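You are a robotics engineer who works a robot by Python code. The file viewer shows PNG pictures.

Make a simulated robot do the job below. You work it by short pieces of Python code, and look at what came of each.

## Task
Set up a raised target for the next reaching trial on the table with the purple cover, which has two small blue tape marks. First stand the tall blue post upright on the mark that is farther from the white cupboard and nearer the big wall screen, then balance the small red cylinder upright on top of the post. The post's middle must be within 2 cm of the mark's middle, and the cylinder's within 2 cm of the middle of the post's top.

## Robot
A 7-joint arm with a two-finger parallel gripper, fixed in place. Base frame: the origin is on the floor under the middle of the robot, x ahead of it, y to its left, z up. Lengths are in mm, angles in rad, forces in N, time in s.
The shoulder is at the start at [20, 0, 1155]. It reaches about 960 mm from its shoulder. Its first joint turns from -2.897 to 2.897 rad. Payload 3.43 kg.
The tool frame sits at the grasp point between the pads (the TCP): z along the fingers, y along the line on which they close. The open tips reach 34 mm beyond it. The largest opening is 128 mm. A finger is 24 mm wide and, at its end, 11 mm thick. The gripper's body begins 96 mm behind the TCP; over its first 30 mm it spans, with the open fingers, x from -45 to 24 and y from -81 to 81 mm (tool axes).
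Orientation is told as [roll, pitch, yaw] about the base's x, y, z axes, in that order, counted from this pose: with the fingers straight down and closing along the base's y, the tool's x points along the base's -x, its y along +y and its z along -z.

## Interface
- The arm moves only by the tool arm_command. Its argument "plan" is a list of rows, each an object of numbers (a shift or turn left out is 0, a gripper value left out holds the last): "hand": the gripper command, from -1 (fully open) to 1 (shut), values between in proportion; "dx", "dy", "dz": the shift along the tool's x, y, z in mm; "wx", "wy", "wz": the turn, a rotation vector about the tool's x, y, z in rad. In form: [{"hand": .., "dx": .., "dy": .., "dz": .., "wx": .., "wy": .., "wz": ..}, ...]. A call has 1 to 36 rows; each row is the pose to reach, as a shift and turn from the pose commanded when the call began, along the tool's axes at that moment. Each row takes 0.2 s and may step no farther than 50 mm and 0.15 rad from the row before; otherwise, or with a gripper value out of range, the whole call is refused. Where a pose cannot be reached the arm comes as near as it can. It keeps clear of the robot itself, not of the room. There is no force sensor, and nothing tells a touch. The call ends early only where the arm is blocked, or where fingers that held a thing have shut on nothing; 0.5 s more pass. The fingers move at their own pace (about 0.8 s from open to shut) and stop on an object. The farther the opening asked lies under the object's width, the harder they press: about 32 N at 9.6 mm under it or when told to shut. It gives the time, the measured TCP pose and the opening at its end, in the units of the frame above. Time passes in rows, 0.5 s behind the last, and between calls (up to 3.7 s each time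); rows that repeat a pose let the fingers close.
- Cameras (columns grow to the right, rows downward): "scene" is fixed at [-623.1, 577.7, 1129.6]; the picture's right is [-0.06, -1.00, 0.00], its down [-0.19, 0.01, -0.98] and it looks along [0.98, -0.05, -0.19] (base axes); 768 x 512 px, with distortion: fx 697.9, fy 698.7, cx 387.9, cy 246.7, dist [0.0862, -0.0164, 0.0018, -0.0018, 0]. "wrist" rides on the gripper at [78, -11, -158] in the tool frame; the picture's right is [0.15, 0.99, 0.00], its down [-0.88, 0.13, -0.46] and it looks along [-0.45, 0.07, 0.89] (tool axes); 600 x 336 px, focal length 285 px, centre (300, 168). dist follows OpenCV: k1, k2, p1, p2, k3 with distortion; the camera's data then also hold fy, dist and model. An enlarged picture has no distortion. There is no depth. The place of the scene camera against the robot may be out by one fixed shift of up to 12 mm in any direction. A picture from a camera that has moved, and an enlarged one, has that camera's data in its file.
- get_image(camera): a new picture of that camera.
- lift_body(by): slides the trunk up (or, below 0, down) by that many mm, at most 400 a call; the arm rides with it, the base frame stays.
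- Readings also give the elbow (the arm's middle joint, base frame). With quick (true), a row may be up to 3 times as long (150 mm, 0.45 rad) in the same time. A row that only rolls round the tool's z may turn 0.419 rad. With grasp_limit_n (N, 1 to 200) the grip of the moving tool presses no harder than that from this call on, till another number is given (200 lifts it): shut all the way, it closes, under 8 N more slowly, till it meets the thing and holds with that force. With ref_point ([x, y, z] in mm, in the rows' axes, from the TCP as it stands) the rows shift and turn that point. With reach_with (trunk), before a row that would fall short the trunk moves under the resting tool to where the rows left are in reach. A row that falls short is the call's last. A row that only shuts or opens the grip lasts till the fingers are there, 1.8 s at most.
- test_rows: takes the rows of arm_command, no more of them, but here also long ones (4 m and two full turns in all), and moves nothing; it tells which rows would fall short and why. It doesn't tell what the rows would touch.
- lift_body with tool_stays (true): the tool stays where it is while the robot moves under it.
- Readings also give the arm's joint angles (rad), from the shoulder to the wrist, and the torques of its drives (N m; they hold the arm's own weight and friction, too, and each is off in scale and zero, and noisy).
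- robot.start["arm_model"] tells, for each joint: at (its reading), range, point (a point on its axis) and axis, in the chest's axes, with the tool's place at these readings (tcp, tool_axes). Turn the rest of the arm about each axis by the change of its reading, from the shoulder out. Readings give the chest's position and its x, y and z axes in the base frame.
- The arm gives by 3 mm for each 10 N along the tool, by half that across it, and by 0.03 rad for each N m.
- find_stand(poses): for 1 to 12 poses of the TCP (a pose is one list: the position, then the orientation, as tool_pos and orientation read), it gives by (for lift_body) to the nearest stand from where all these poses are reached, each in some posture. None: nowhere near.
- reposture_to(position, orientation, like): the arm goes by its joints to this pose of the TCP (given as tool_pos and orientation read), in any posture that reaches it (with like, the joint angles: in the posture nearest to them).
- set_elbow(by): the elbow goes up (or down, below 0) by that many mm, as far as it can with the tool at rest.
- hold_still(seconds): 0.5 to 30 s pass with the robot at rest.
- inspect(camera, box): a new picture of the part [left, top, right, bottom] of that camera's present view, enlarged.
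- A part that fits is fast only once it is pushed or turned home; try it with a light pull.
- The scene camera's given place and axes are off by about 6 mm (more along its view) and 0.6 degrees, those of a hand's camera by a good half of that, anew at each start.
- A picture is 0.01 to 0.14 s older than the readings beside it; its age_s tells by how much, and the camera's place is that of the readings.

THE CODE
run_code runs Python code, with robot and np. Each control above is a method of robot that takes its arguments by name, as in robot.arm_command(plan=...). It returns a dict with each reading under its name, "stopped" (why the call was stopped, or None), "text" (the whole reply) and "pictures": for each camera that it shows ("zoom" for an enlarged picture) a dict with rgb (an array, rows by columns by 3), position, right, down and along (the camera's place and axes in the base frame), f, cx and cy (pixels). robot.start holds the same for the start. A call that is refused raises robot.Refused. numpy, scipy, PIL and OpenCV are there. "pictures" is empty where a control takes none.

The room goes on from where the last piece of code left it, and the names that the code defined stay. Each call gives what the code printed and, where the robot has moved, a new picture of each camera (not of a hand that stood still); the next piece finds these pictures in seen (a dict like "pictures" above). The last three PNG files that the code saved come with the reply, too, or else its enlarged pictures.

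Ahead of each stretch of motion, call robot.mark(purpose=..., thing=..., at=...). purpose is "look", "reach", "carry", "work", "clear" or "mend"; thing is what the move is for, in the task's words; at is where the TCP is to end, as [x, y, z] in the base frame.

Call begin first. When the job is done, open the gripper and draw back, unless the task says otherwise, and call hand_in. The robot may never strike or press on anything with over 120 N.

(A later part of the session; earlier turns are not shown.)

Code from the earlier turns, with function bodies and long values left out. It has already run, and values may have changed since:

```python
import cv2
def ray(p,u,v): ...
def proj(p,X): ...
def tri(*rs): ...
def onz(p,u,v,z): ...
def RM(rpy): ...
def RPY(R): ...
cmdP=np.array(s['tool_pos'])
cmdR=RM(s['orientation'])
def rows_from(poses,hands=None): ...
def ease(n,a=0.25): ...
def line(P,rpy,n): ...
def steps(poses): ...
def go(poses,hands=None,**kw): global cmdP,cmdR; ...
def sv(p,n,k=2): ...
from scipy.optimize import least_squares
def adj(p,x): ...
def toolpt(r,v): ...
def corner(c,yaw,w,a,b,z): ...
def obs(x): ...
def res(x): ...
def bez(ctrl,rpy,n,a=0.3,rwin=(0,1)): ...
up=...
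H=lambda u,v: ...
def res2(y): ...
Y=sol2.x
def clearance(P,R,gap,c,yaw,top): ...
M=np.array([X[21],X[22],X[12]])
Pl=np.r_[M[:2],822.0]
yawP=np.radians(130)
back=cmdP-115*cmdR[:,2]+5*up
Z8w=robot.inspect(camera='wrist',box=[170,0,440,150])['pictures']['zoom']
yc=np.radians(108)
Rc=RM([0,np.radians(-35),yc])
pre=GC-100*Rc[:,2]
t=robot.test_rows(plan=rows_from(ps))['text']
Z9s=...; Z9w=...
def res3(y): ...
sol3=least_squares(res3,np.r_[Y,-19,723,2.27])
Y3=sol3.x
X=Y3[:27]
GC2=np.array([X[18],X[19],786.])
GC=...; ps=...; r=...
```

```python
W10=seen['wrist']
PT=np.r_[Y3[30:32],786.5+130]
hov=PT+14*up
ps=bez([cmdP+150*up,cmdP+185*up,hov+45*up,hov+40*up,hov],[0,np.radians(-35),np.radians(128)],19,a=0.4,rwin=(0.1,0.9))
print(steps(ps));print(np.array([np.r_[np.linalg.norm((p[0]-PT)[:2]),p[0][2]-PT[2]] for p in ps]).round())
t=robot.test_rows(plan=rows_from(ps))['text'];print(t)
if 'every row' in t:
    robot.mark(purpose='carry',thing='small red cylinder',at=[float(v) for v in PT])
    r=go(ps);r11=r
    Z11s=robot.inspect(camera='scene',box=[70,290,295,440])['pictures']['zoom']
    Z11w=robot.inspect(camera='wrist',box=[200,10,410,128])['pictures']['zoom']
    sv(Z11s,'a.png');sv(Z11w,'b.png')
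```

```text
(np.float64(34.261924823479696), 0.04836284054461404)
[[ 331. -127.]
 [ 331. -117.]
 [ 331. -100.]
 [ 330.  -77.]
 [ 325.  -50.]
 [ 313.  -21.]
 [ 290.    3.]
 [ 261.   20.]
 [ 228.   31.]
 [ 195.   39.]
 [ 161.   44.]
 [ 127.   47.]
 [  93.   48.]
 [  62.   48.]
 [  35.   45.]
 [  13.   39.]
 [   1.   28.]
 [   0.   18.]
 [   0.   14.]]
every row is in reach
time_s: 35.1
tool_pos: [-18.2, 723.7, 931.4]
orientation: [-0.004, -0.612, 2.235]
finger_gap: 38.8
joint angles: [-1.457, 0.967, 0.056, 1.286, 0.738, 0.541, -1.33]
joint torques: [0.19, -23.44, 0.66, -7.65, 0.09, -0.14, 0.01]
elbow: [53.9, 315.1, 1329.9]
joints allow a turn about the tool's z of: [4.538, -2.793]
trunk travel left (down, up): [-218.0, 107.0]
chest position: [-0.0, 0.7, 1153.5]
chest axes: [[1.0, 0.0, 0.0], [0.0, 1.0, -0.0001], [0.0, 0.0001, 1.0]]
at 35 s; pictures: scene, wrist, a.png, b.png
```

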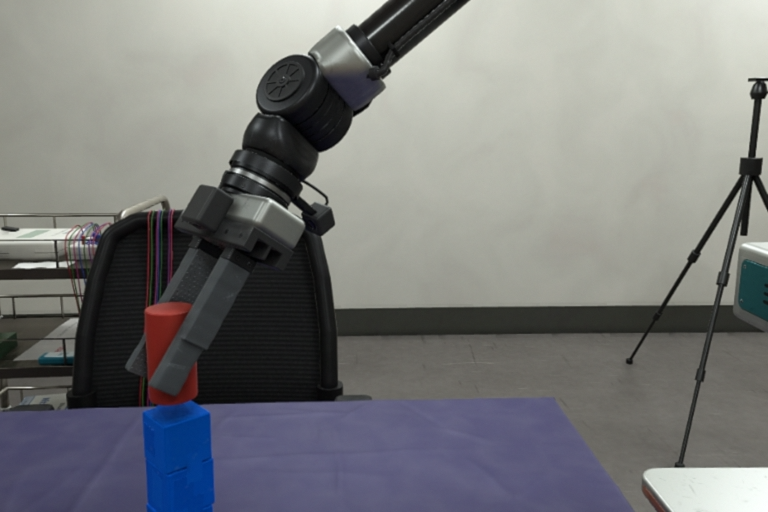

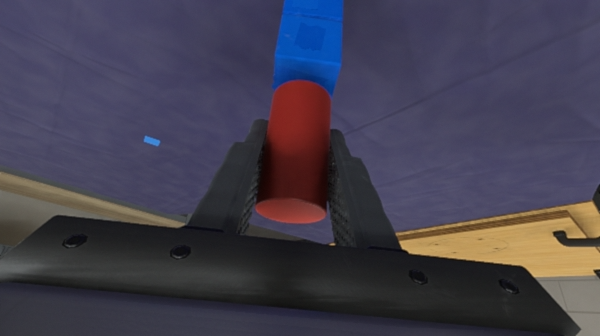

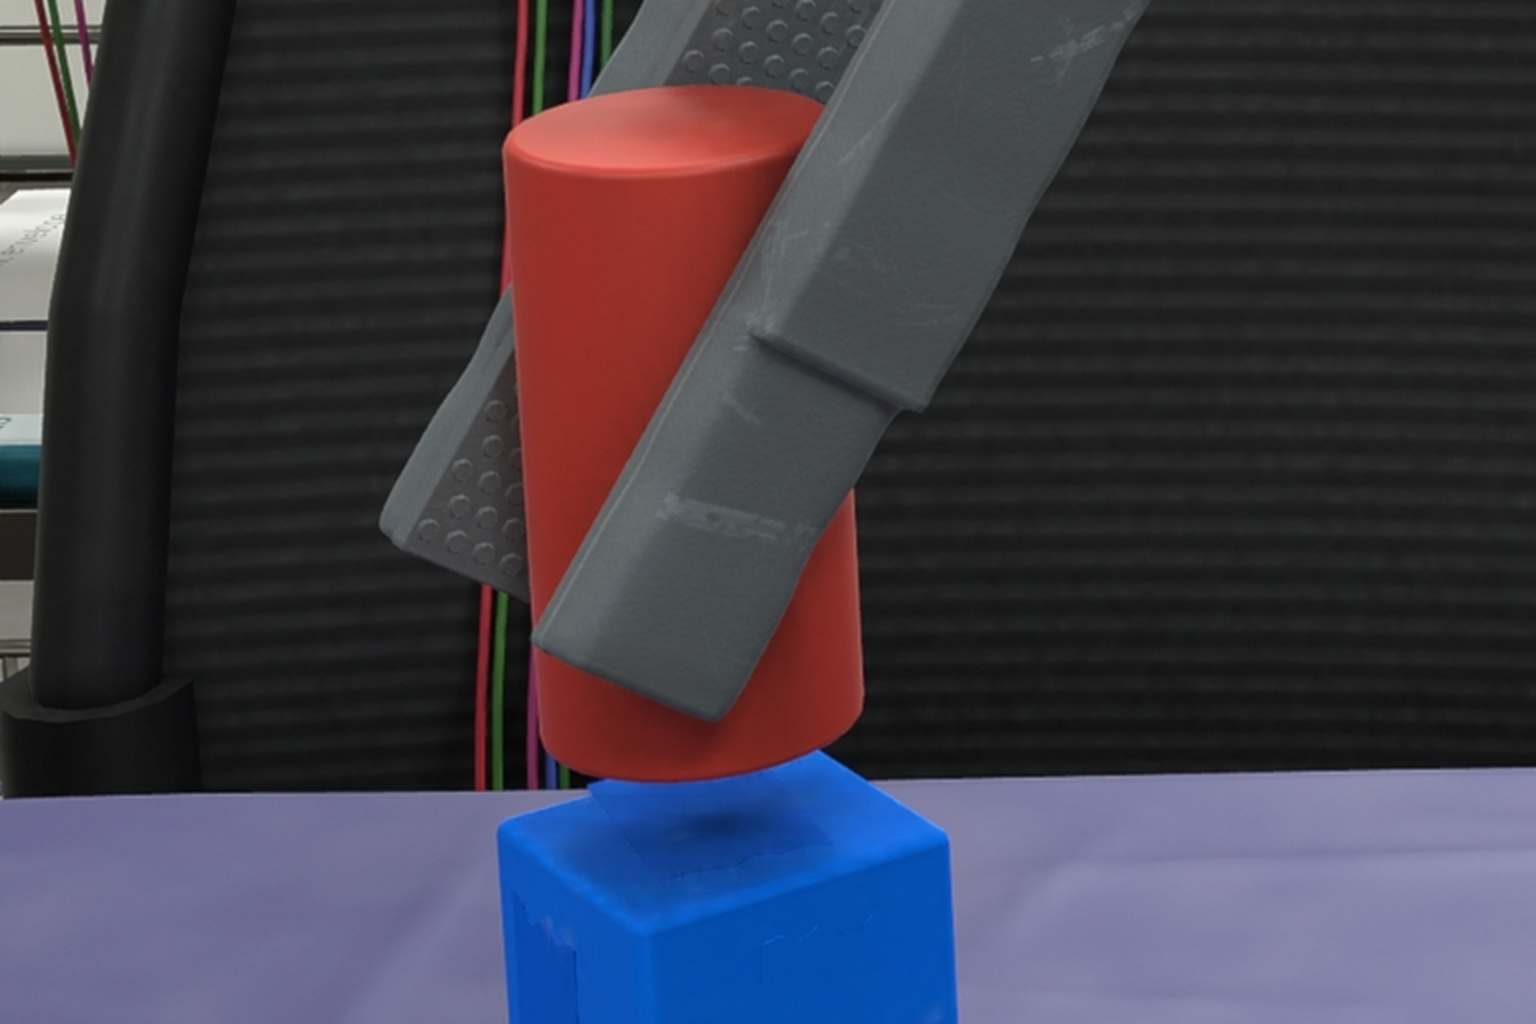

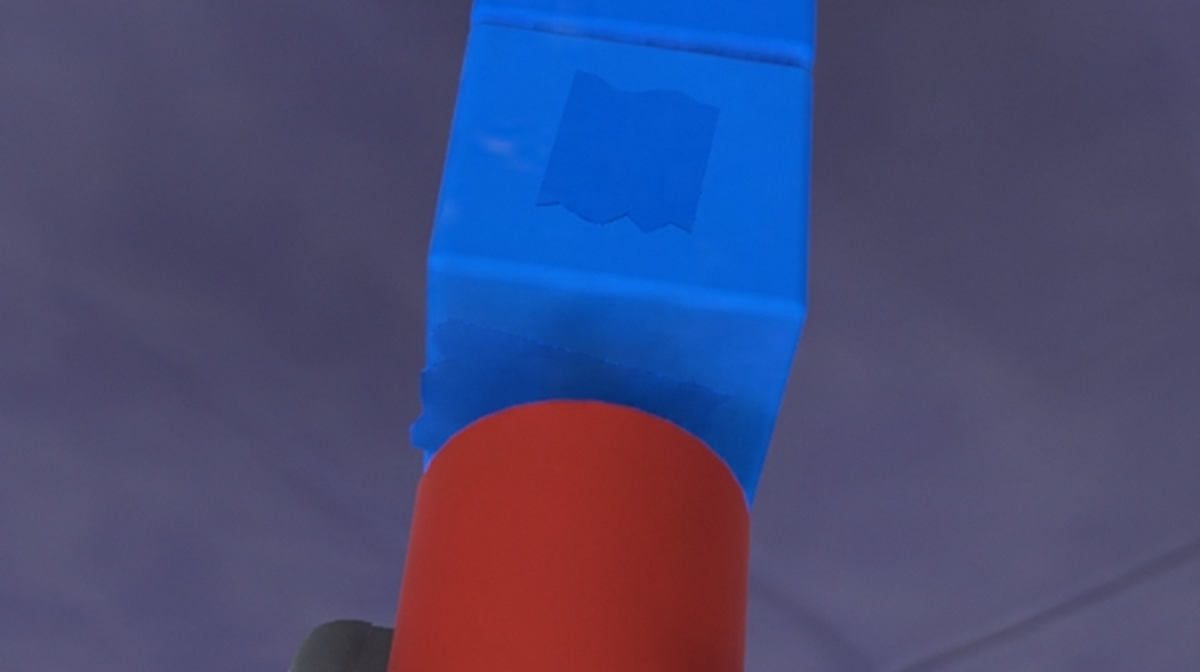

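```python
Sa=adj(Z11s,X[:6]);Wa=adj(Z11w,X[6:12])
top=X[12]+X[17]
th=np.linspace(0,2*np.pi,720)
def circ_res(v):
    C=np.stack([v[0]+v[3]*np.cos(th),v[1]+v[3]*np.sin(th),np.full_like(th,v[2])],1);o=[]
    for cam,pts in ((Sa,[(543,742),(590,774),(670,782),(760,770),(830,744),(863,702)]),(Wa,[(424,470),(480,420),(570,399),(660,418),(720,460),(749,510)])):
        uv=(proj(cam,C)*2).astype(np.float32)
        o+=[cv2.pointPolygonTest(uv,(float(a),float(b)),True) for a,b in pts]
    return np.array(o)
cb=least_squares(circ_res,[-18,724,883,19.5],diff_step=None,x_scale=1,jac=lambda v:np.stack([(circ_res(v+0.05*e)-circ_res(v-0.05*e))/0.1 for e in np.eye(4)],1))
print(cb.x,cb.fun.round(1),'post top',Y3[30:32],top)
print('post corners predicted',proj(Wa,[corner(Y3[30:32],Y3[32],X[16],-1,b,top) for b in(-1,1)])*2)
d=np.r_[Y3[30:32],top]-cb.x[:3];print(d)
if np.linalg.norm(d[:2])<5 and -17<d[2]<-12:
    tgt=cmdP+d
    robot.mark(purpose='carry',thing='small red cylinder',at=[float(v) for v in tgt])
    ps=[(cmdP+np.r_[d[:2]*a,d[2]*b],cmdR.copy()) for a,b in((0.4,0.25),(0.8,0.55),(1,0.8),(1,0.93),(1,1))]
    r=go(ps);r12=r
    Z12s=robot.inspect(camera='scene',box=[70,290,295,440])['pictures']['zoom']
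    Z12w=robot.inspect(camera='wrist',box=[200,10,410,128])['pictures']['zoom']
    sv(Z12s,'a.png');sv(Z12w,'b.png')
```

```text
[-17.85  725.081 883.19   19.91 ] [ 0.9  0.4 -0.5 -0.5 -0.8  0.2 -1.5  1.2 -0.6  0.4  1.7 -1.3] post top [-17.623 723.331] 868.1686788815196
post corners predicted [[431.516 261.799]
 [806.866 309.44 ]]
[  0.227  -1.75  -15.022]
time_s: 36.2
tool_pos: [-18.7, 721.9, 916.8]
orientation: [-0.004, -0.612, 2.235]
finger_gap: 38.8
joint angles: [-1.461, 0.988, 0.051, 1.288, 0.771, 0.527, -1.367]
joint torques: [1.06, -22.47, 0.52, -6.92, -0.01, -0.17, -0.1]
elbow: [52.5, 317.9, 1319.9]
joints allow a turn about the tool's z of: [4.538, -2.793]
trunk travel left (down, up): [-218.0, 107.0]
chest position: [-0.0, 0.5, 1153.6]
chest axes: [[1.0, 0.0, 0.0], [0.0, 1.0, 0.0001], [0.0, -0.0001, 1.0]]
at 36 s; pictures: scene, wrist, a.png, b.png
```

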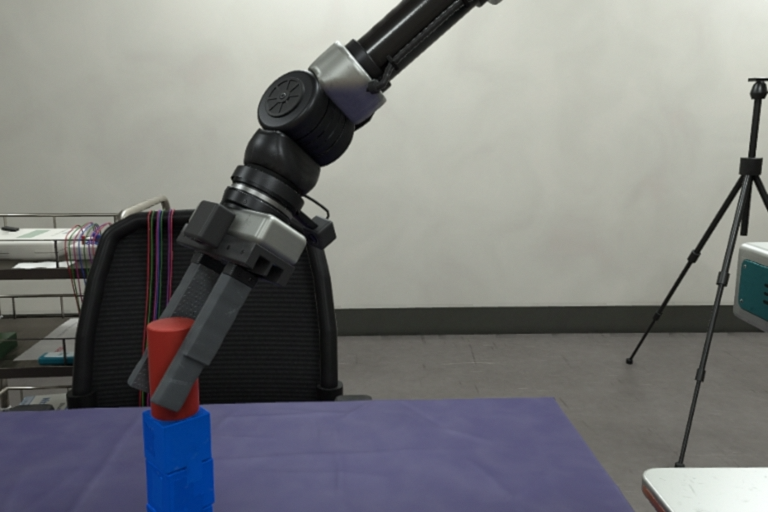

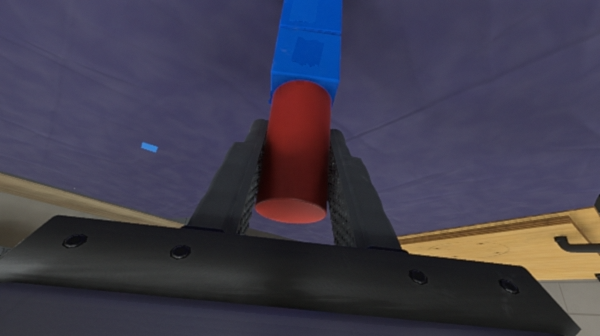

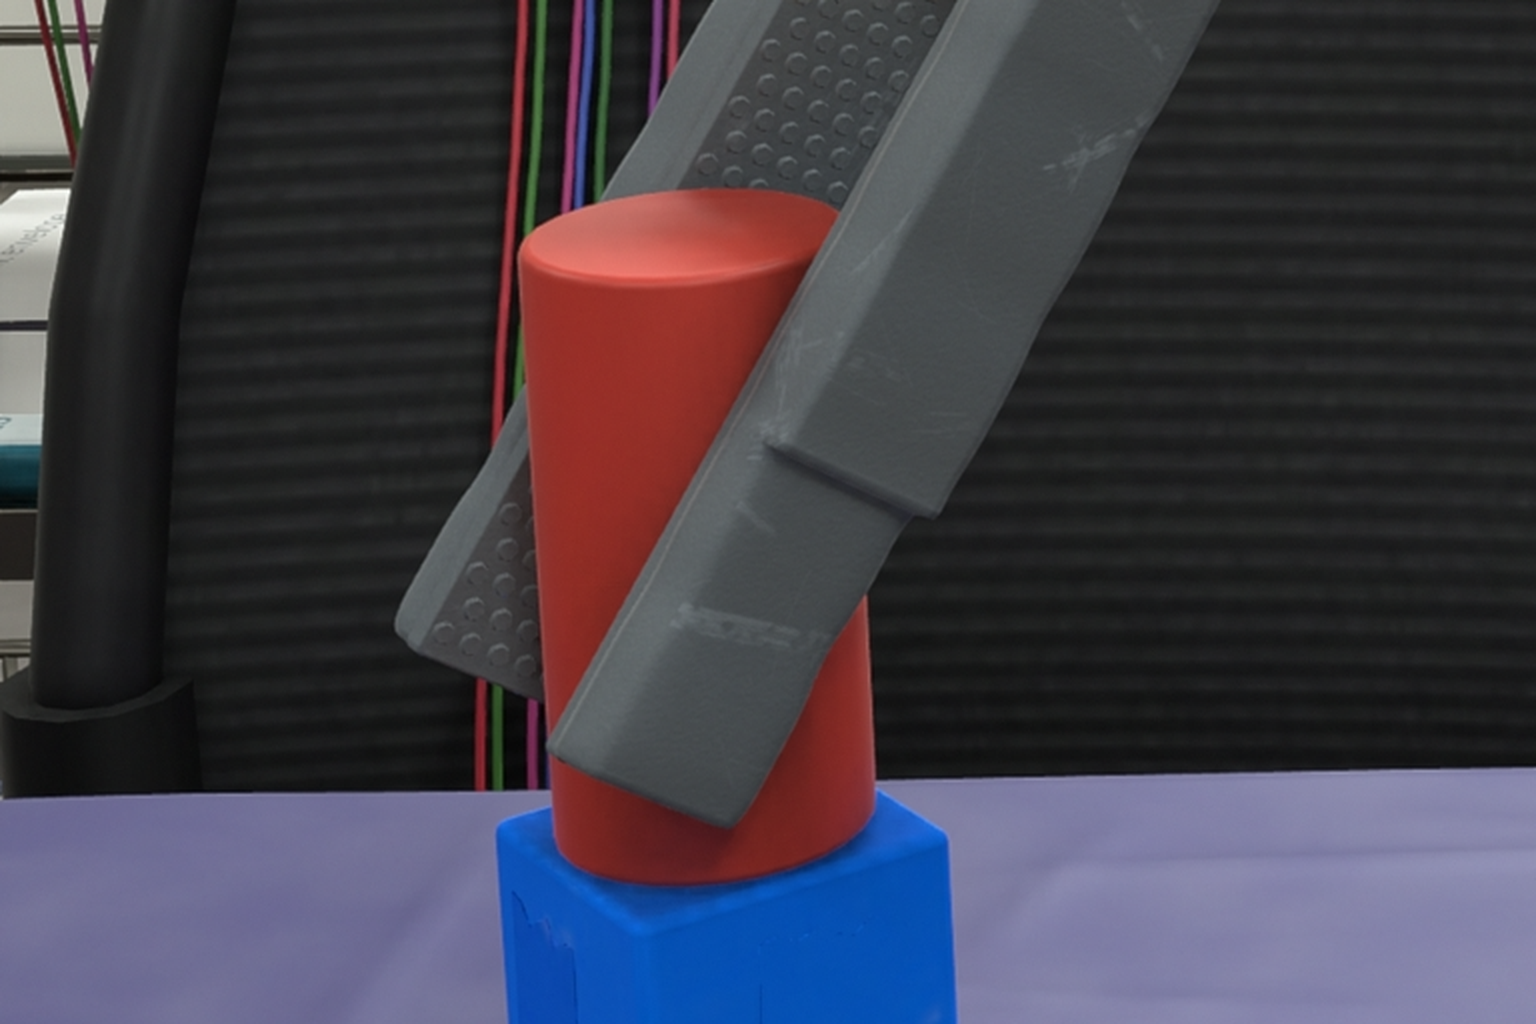

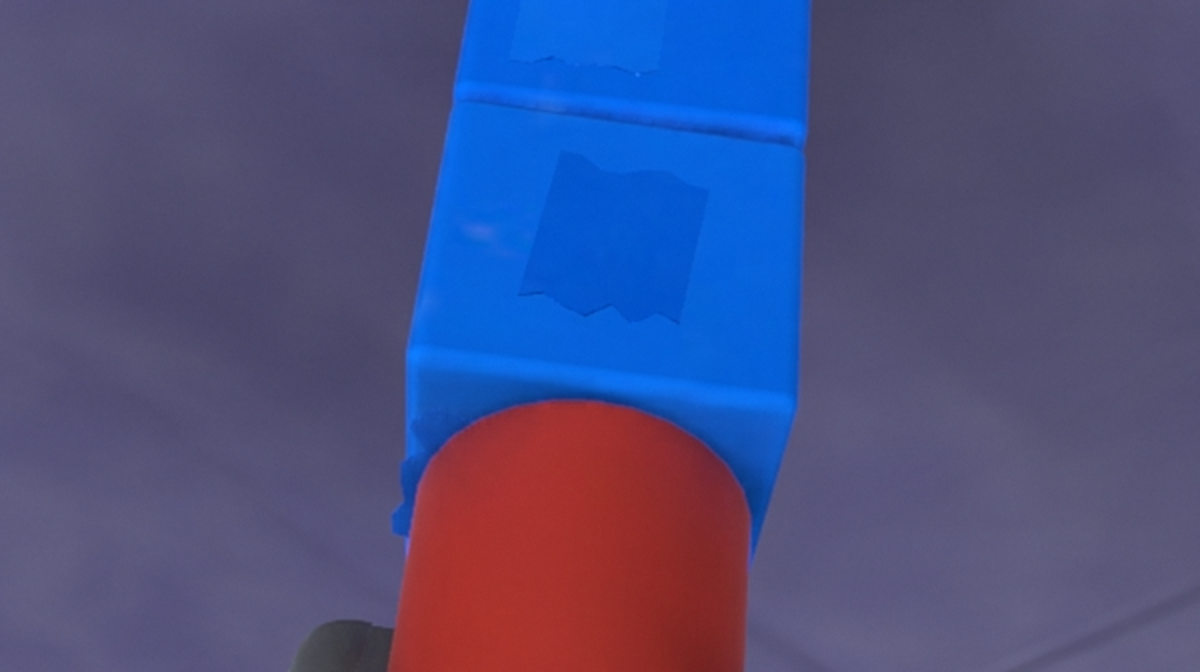

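```python
back=cmdP-170*cmdR[:,2]
ps=[(cmdP.copy(),cmdR.copy())]*2+line(back,RPY(cmdR),8)
t=robot.test_rows(plan=rows_from(ps))['text'];print(t)
if 'every row' in t:
    robot.mark(purpose='clear',thing='small red cylinder',at=[float(v) for v in back])
    r=go(ps,hands=[-0.35]*3+[-1]*7);r13=r
    Z13s=robot.inspect(camera='scene',box=[70,290,295,440])['pictures']['zoom']
    Z13w=robot.inspect(camera='wrist',box=[170,0,440,150])['pictures']['zoom']
    sv(Z13s,'a.png');sv(Z13w,'b.png')
```

```text
every row is in reach
time_s: 39.1
tool_pos: [43.2, 645.9, 1054.5]
orientation: [-0.001, -0.611, 2.23]
finger_gap: 127.9
joint angles: [-1.346, 0.604, 0.028, 1.571, 0.733, 0.679, -1.381]
joint torques: [0.58, -19.43, 0.1, -7.43, 0.08, -0.05, -0.01]
elbow: [70.7, 227.6, 1428.7]
joints allow a turn about the tool's z of: [4.538, -2.793]
trunk travel left (down, up): [-218.0, 107.0]
chest position: [-0.0, 0.6, 1153.5]
chest axes: [[1.0, 0.0, 0.0], [0.0, 1.0, 0.0], [0.0, 0.0, 1.0]]
at 39 s; pictures: scene, wrist, a.png, b.png
```

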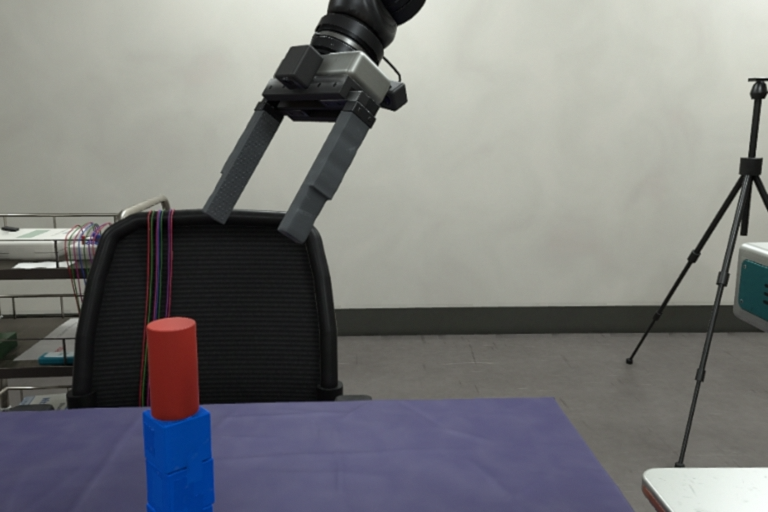

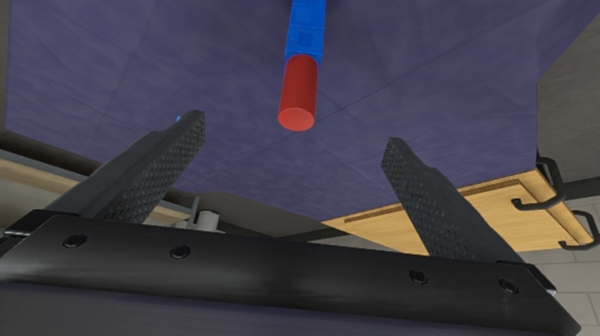

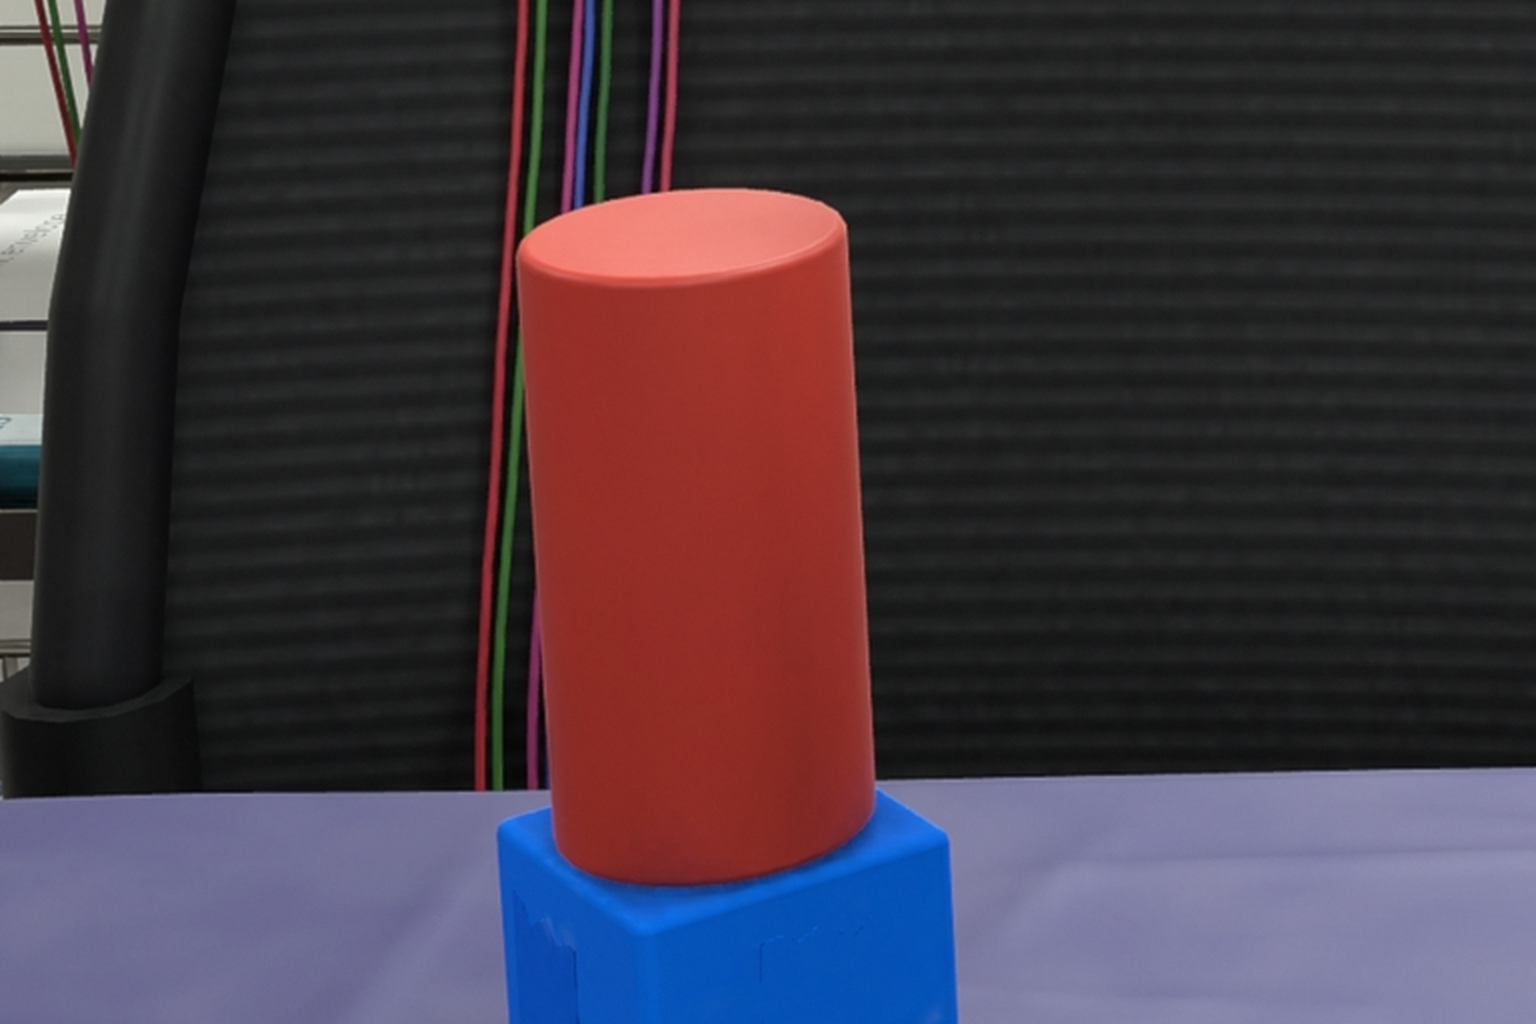

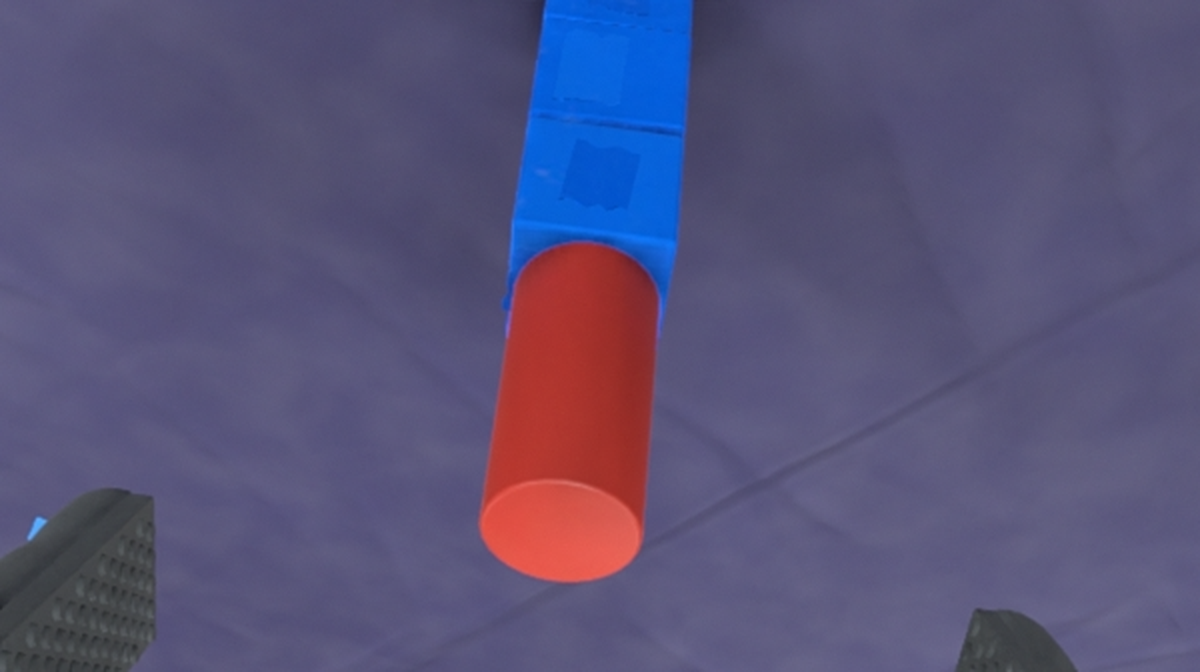

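```python
c,e=tri(ray(adj(Z13s,X[:6]),682/2,237/2),ray(adj(Z13w,X[6:12]),561/2,534/2))
print('cylinder top',c,e,'offset from post',np.linalg.norm(c[:2]-Y3[30:32]),'post from mark',np.linalg.norm(Y3[30:32]-X[21:23]))
```

```text
cylinder top [-19.187 723.449 947.759] [np.float64(0.8580656230756001), np.float64(0.8580656230756333)] offset from post 1.5683288744875448 post from mark 1.8796181479409124
at 39 s; pictures: none, as the robot has not moved
```

Request:
hand_in()

```text
Handed in.
```

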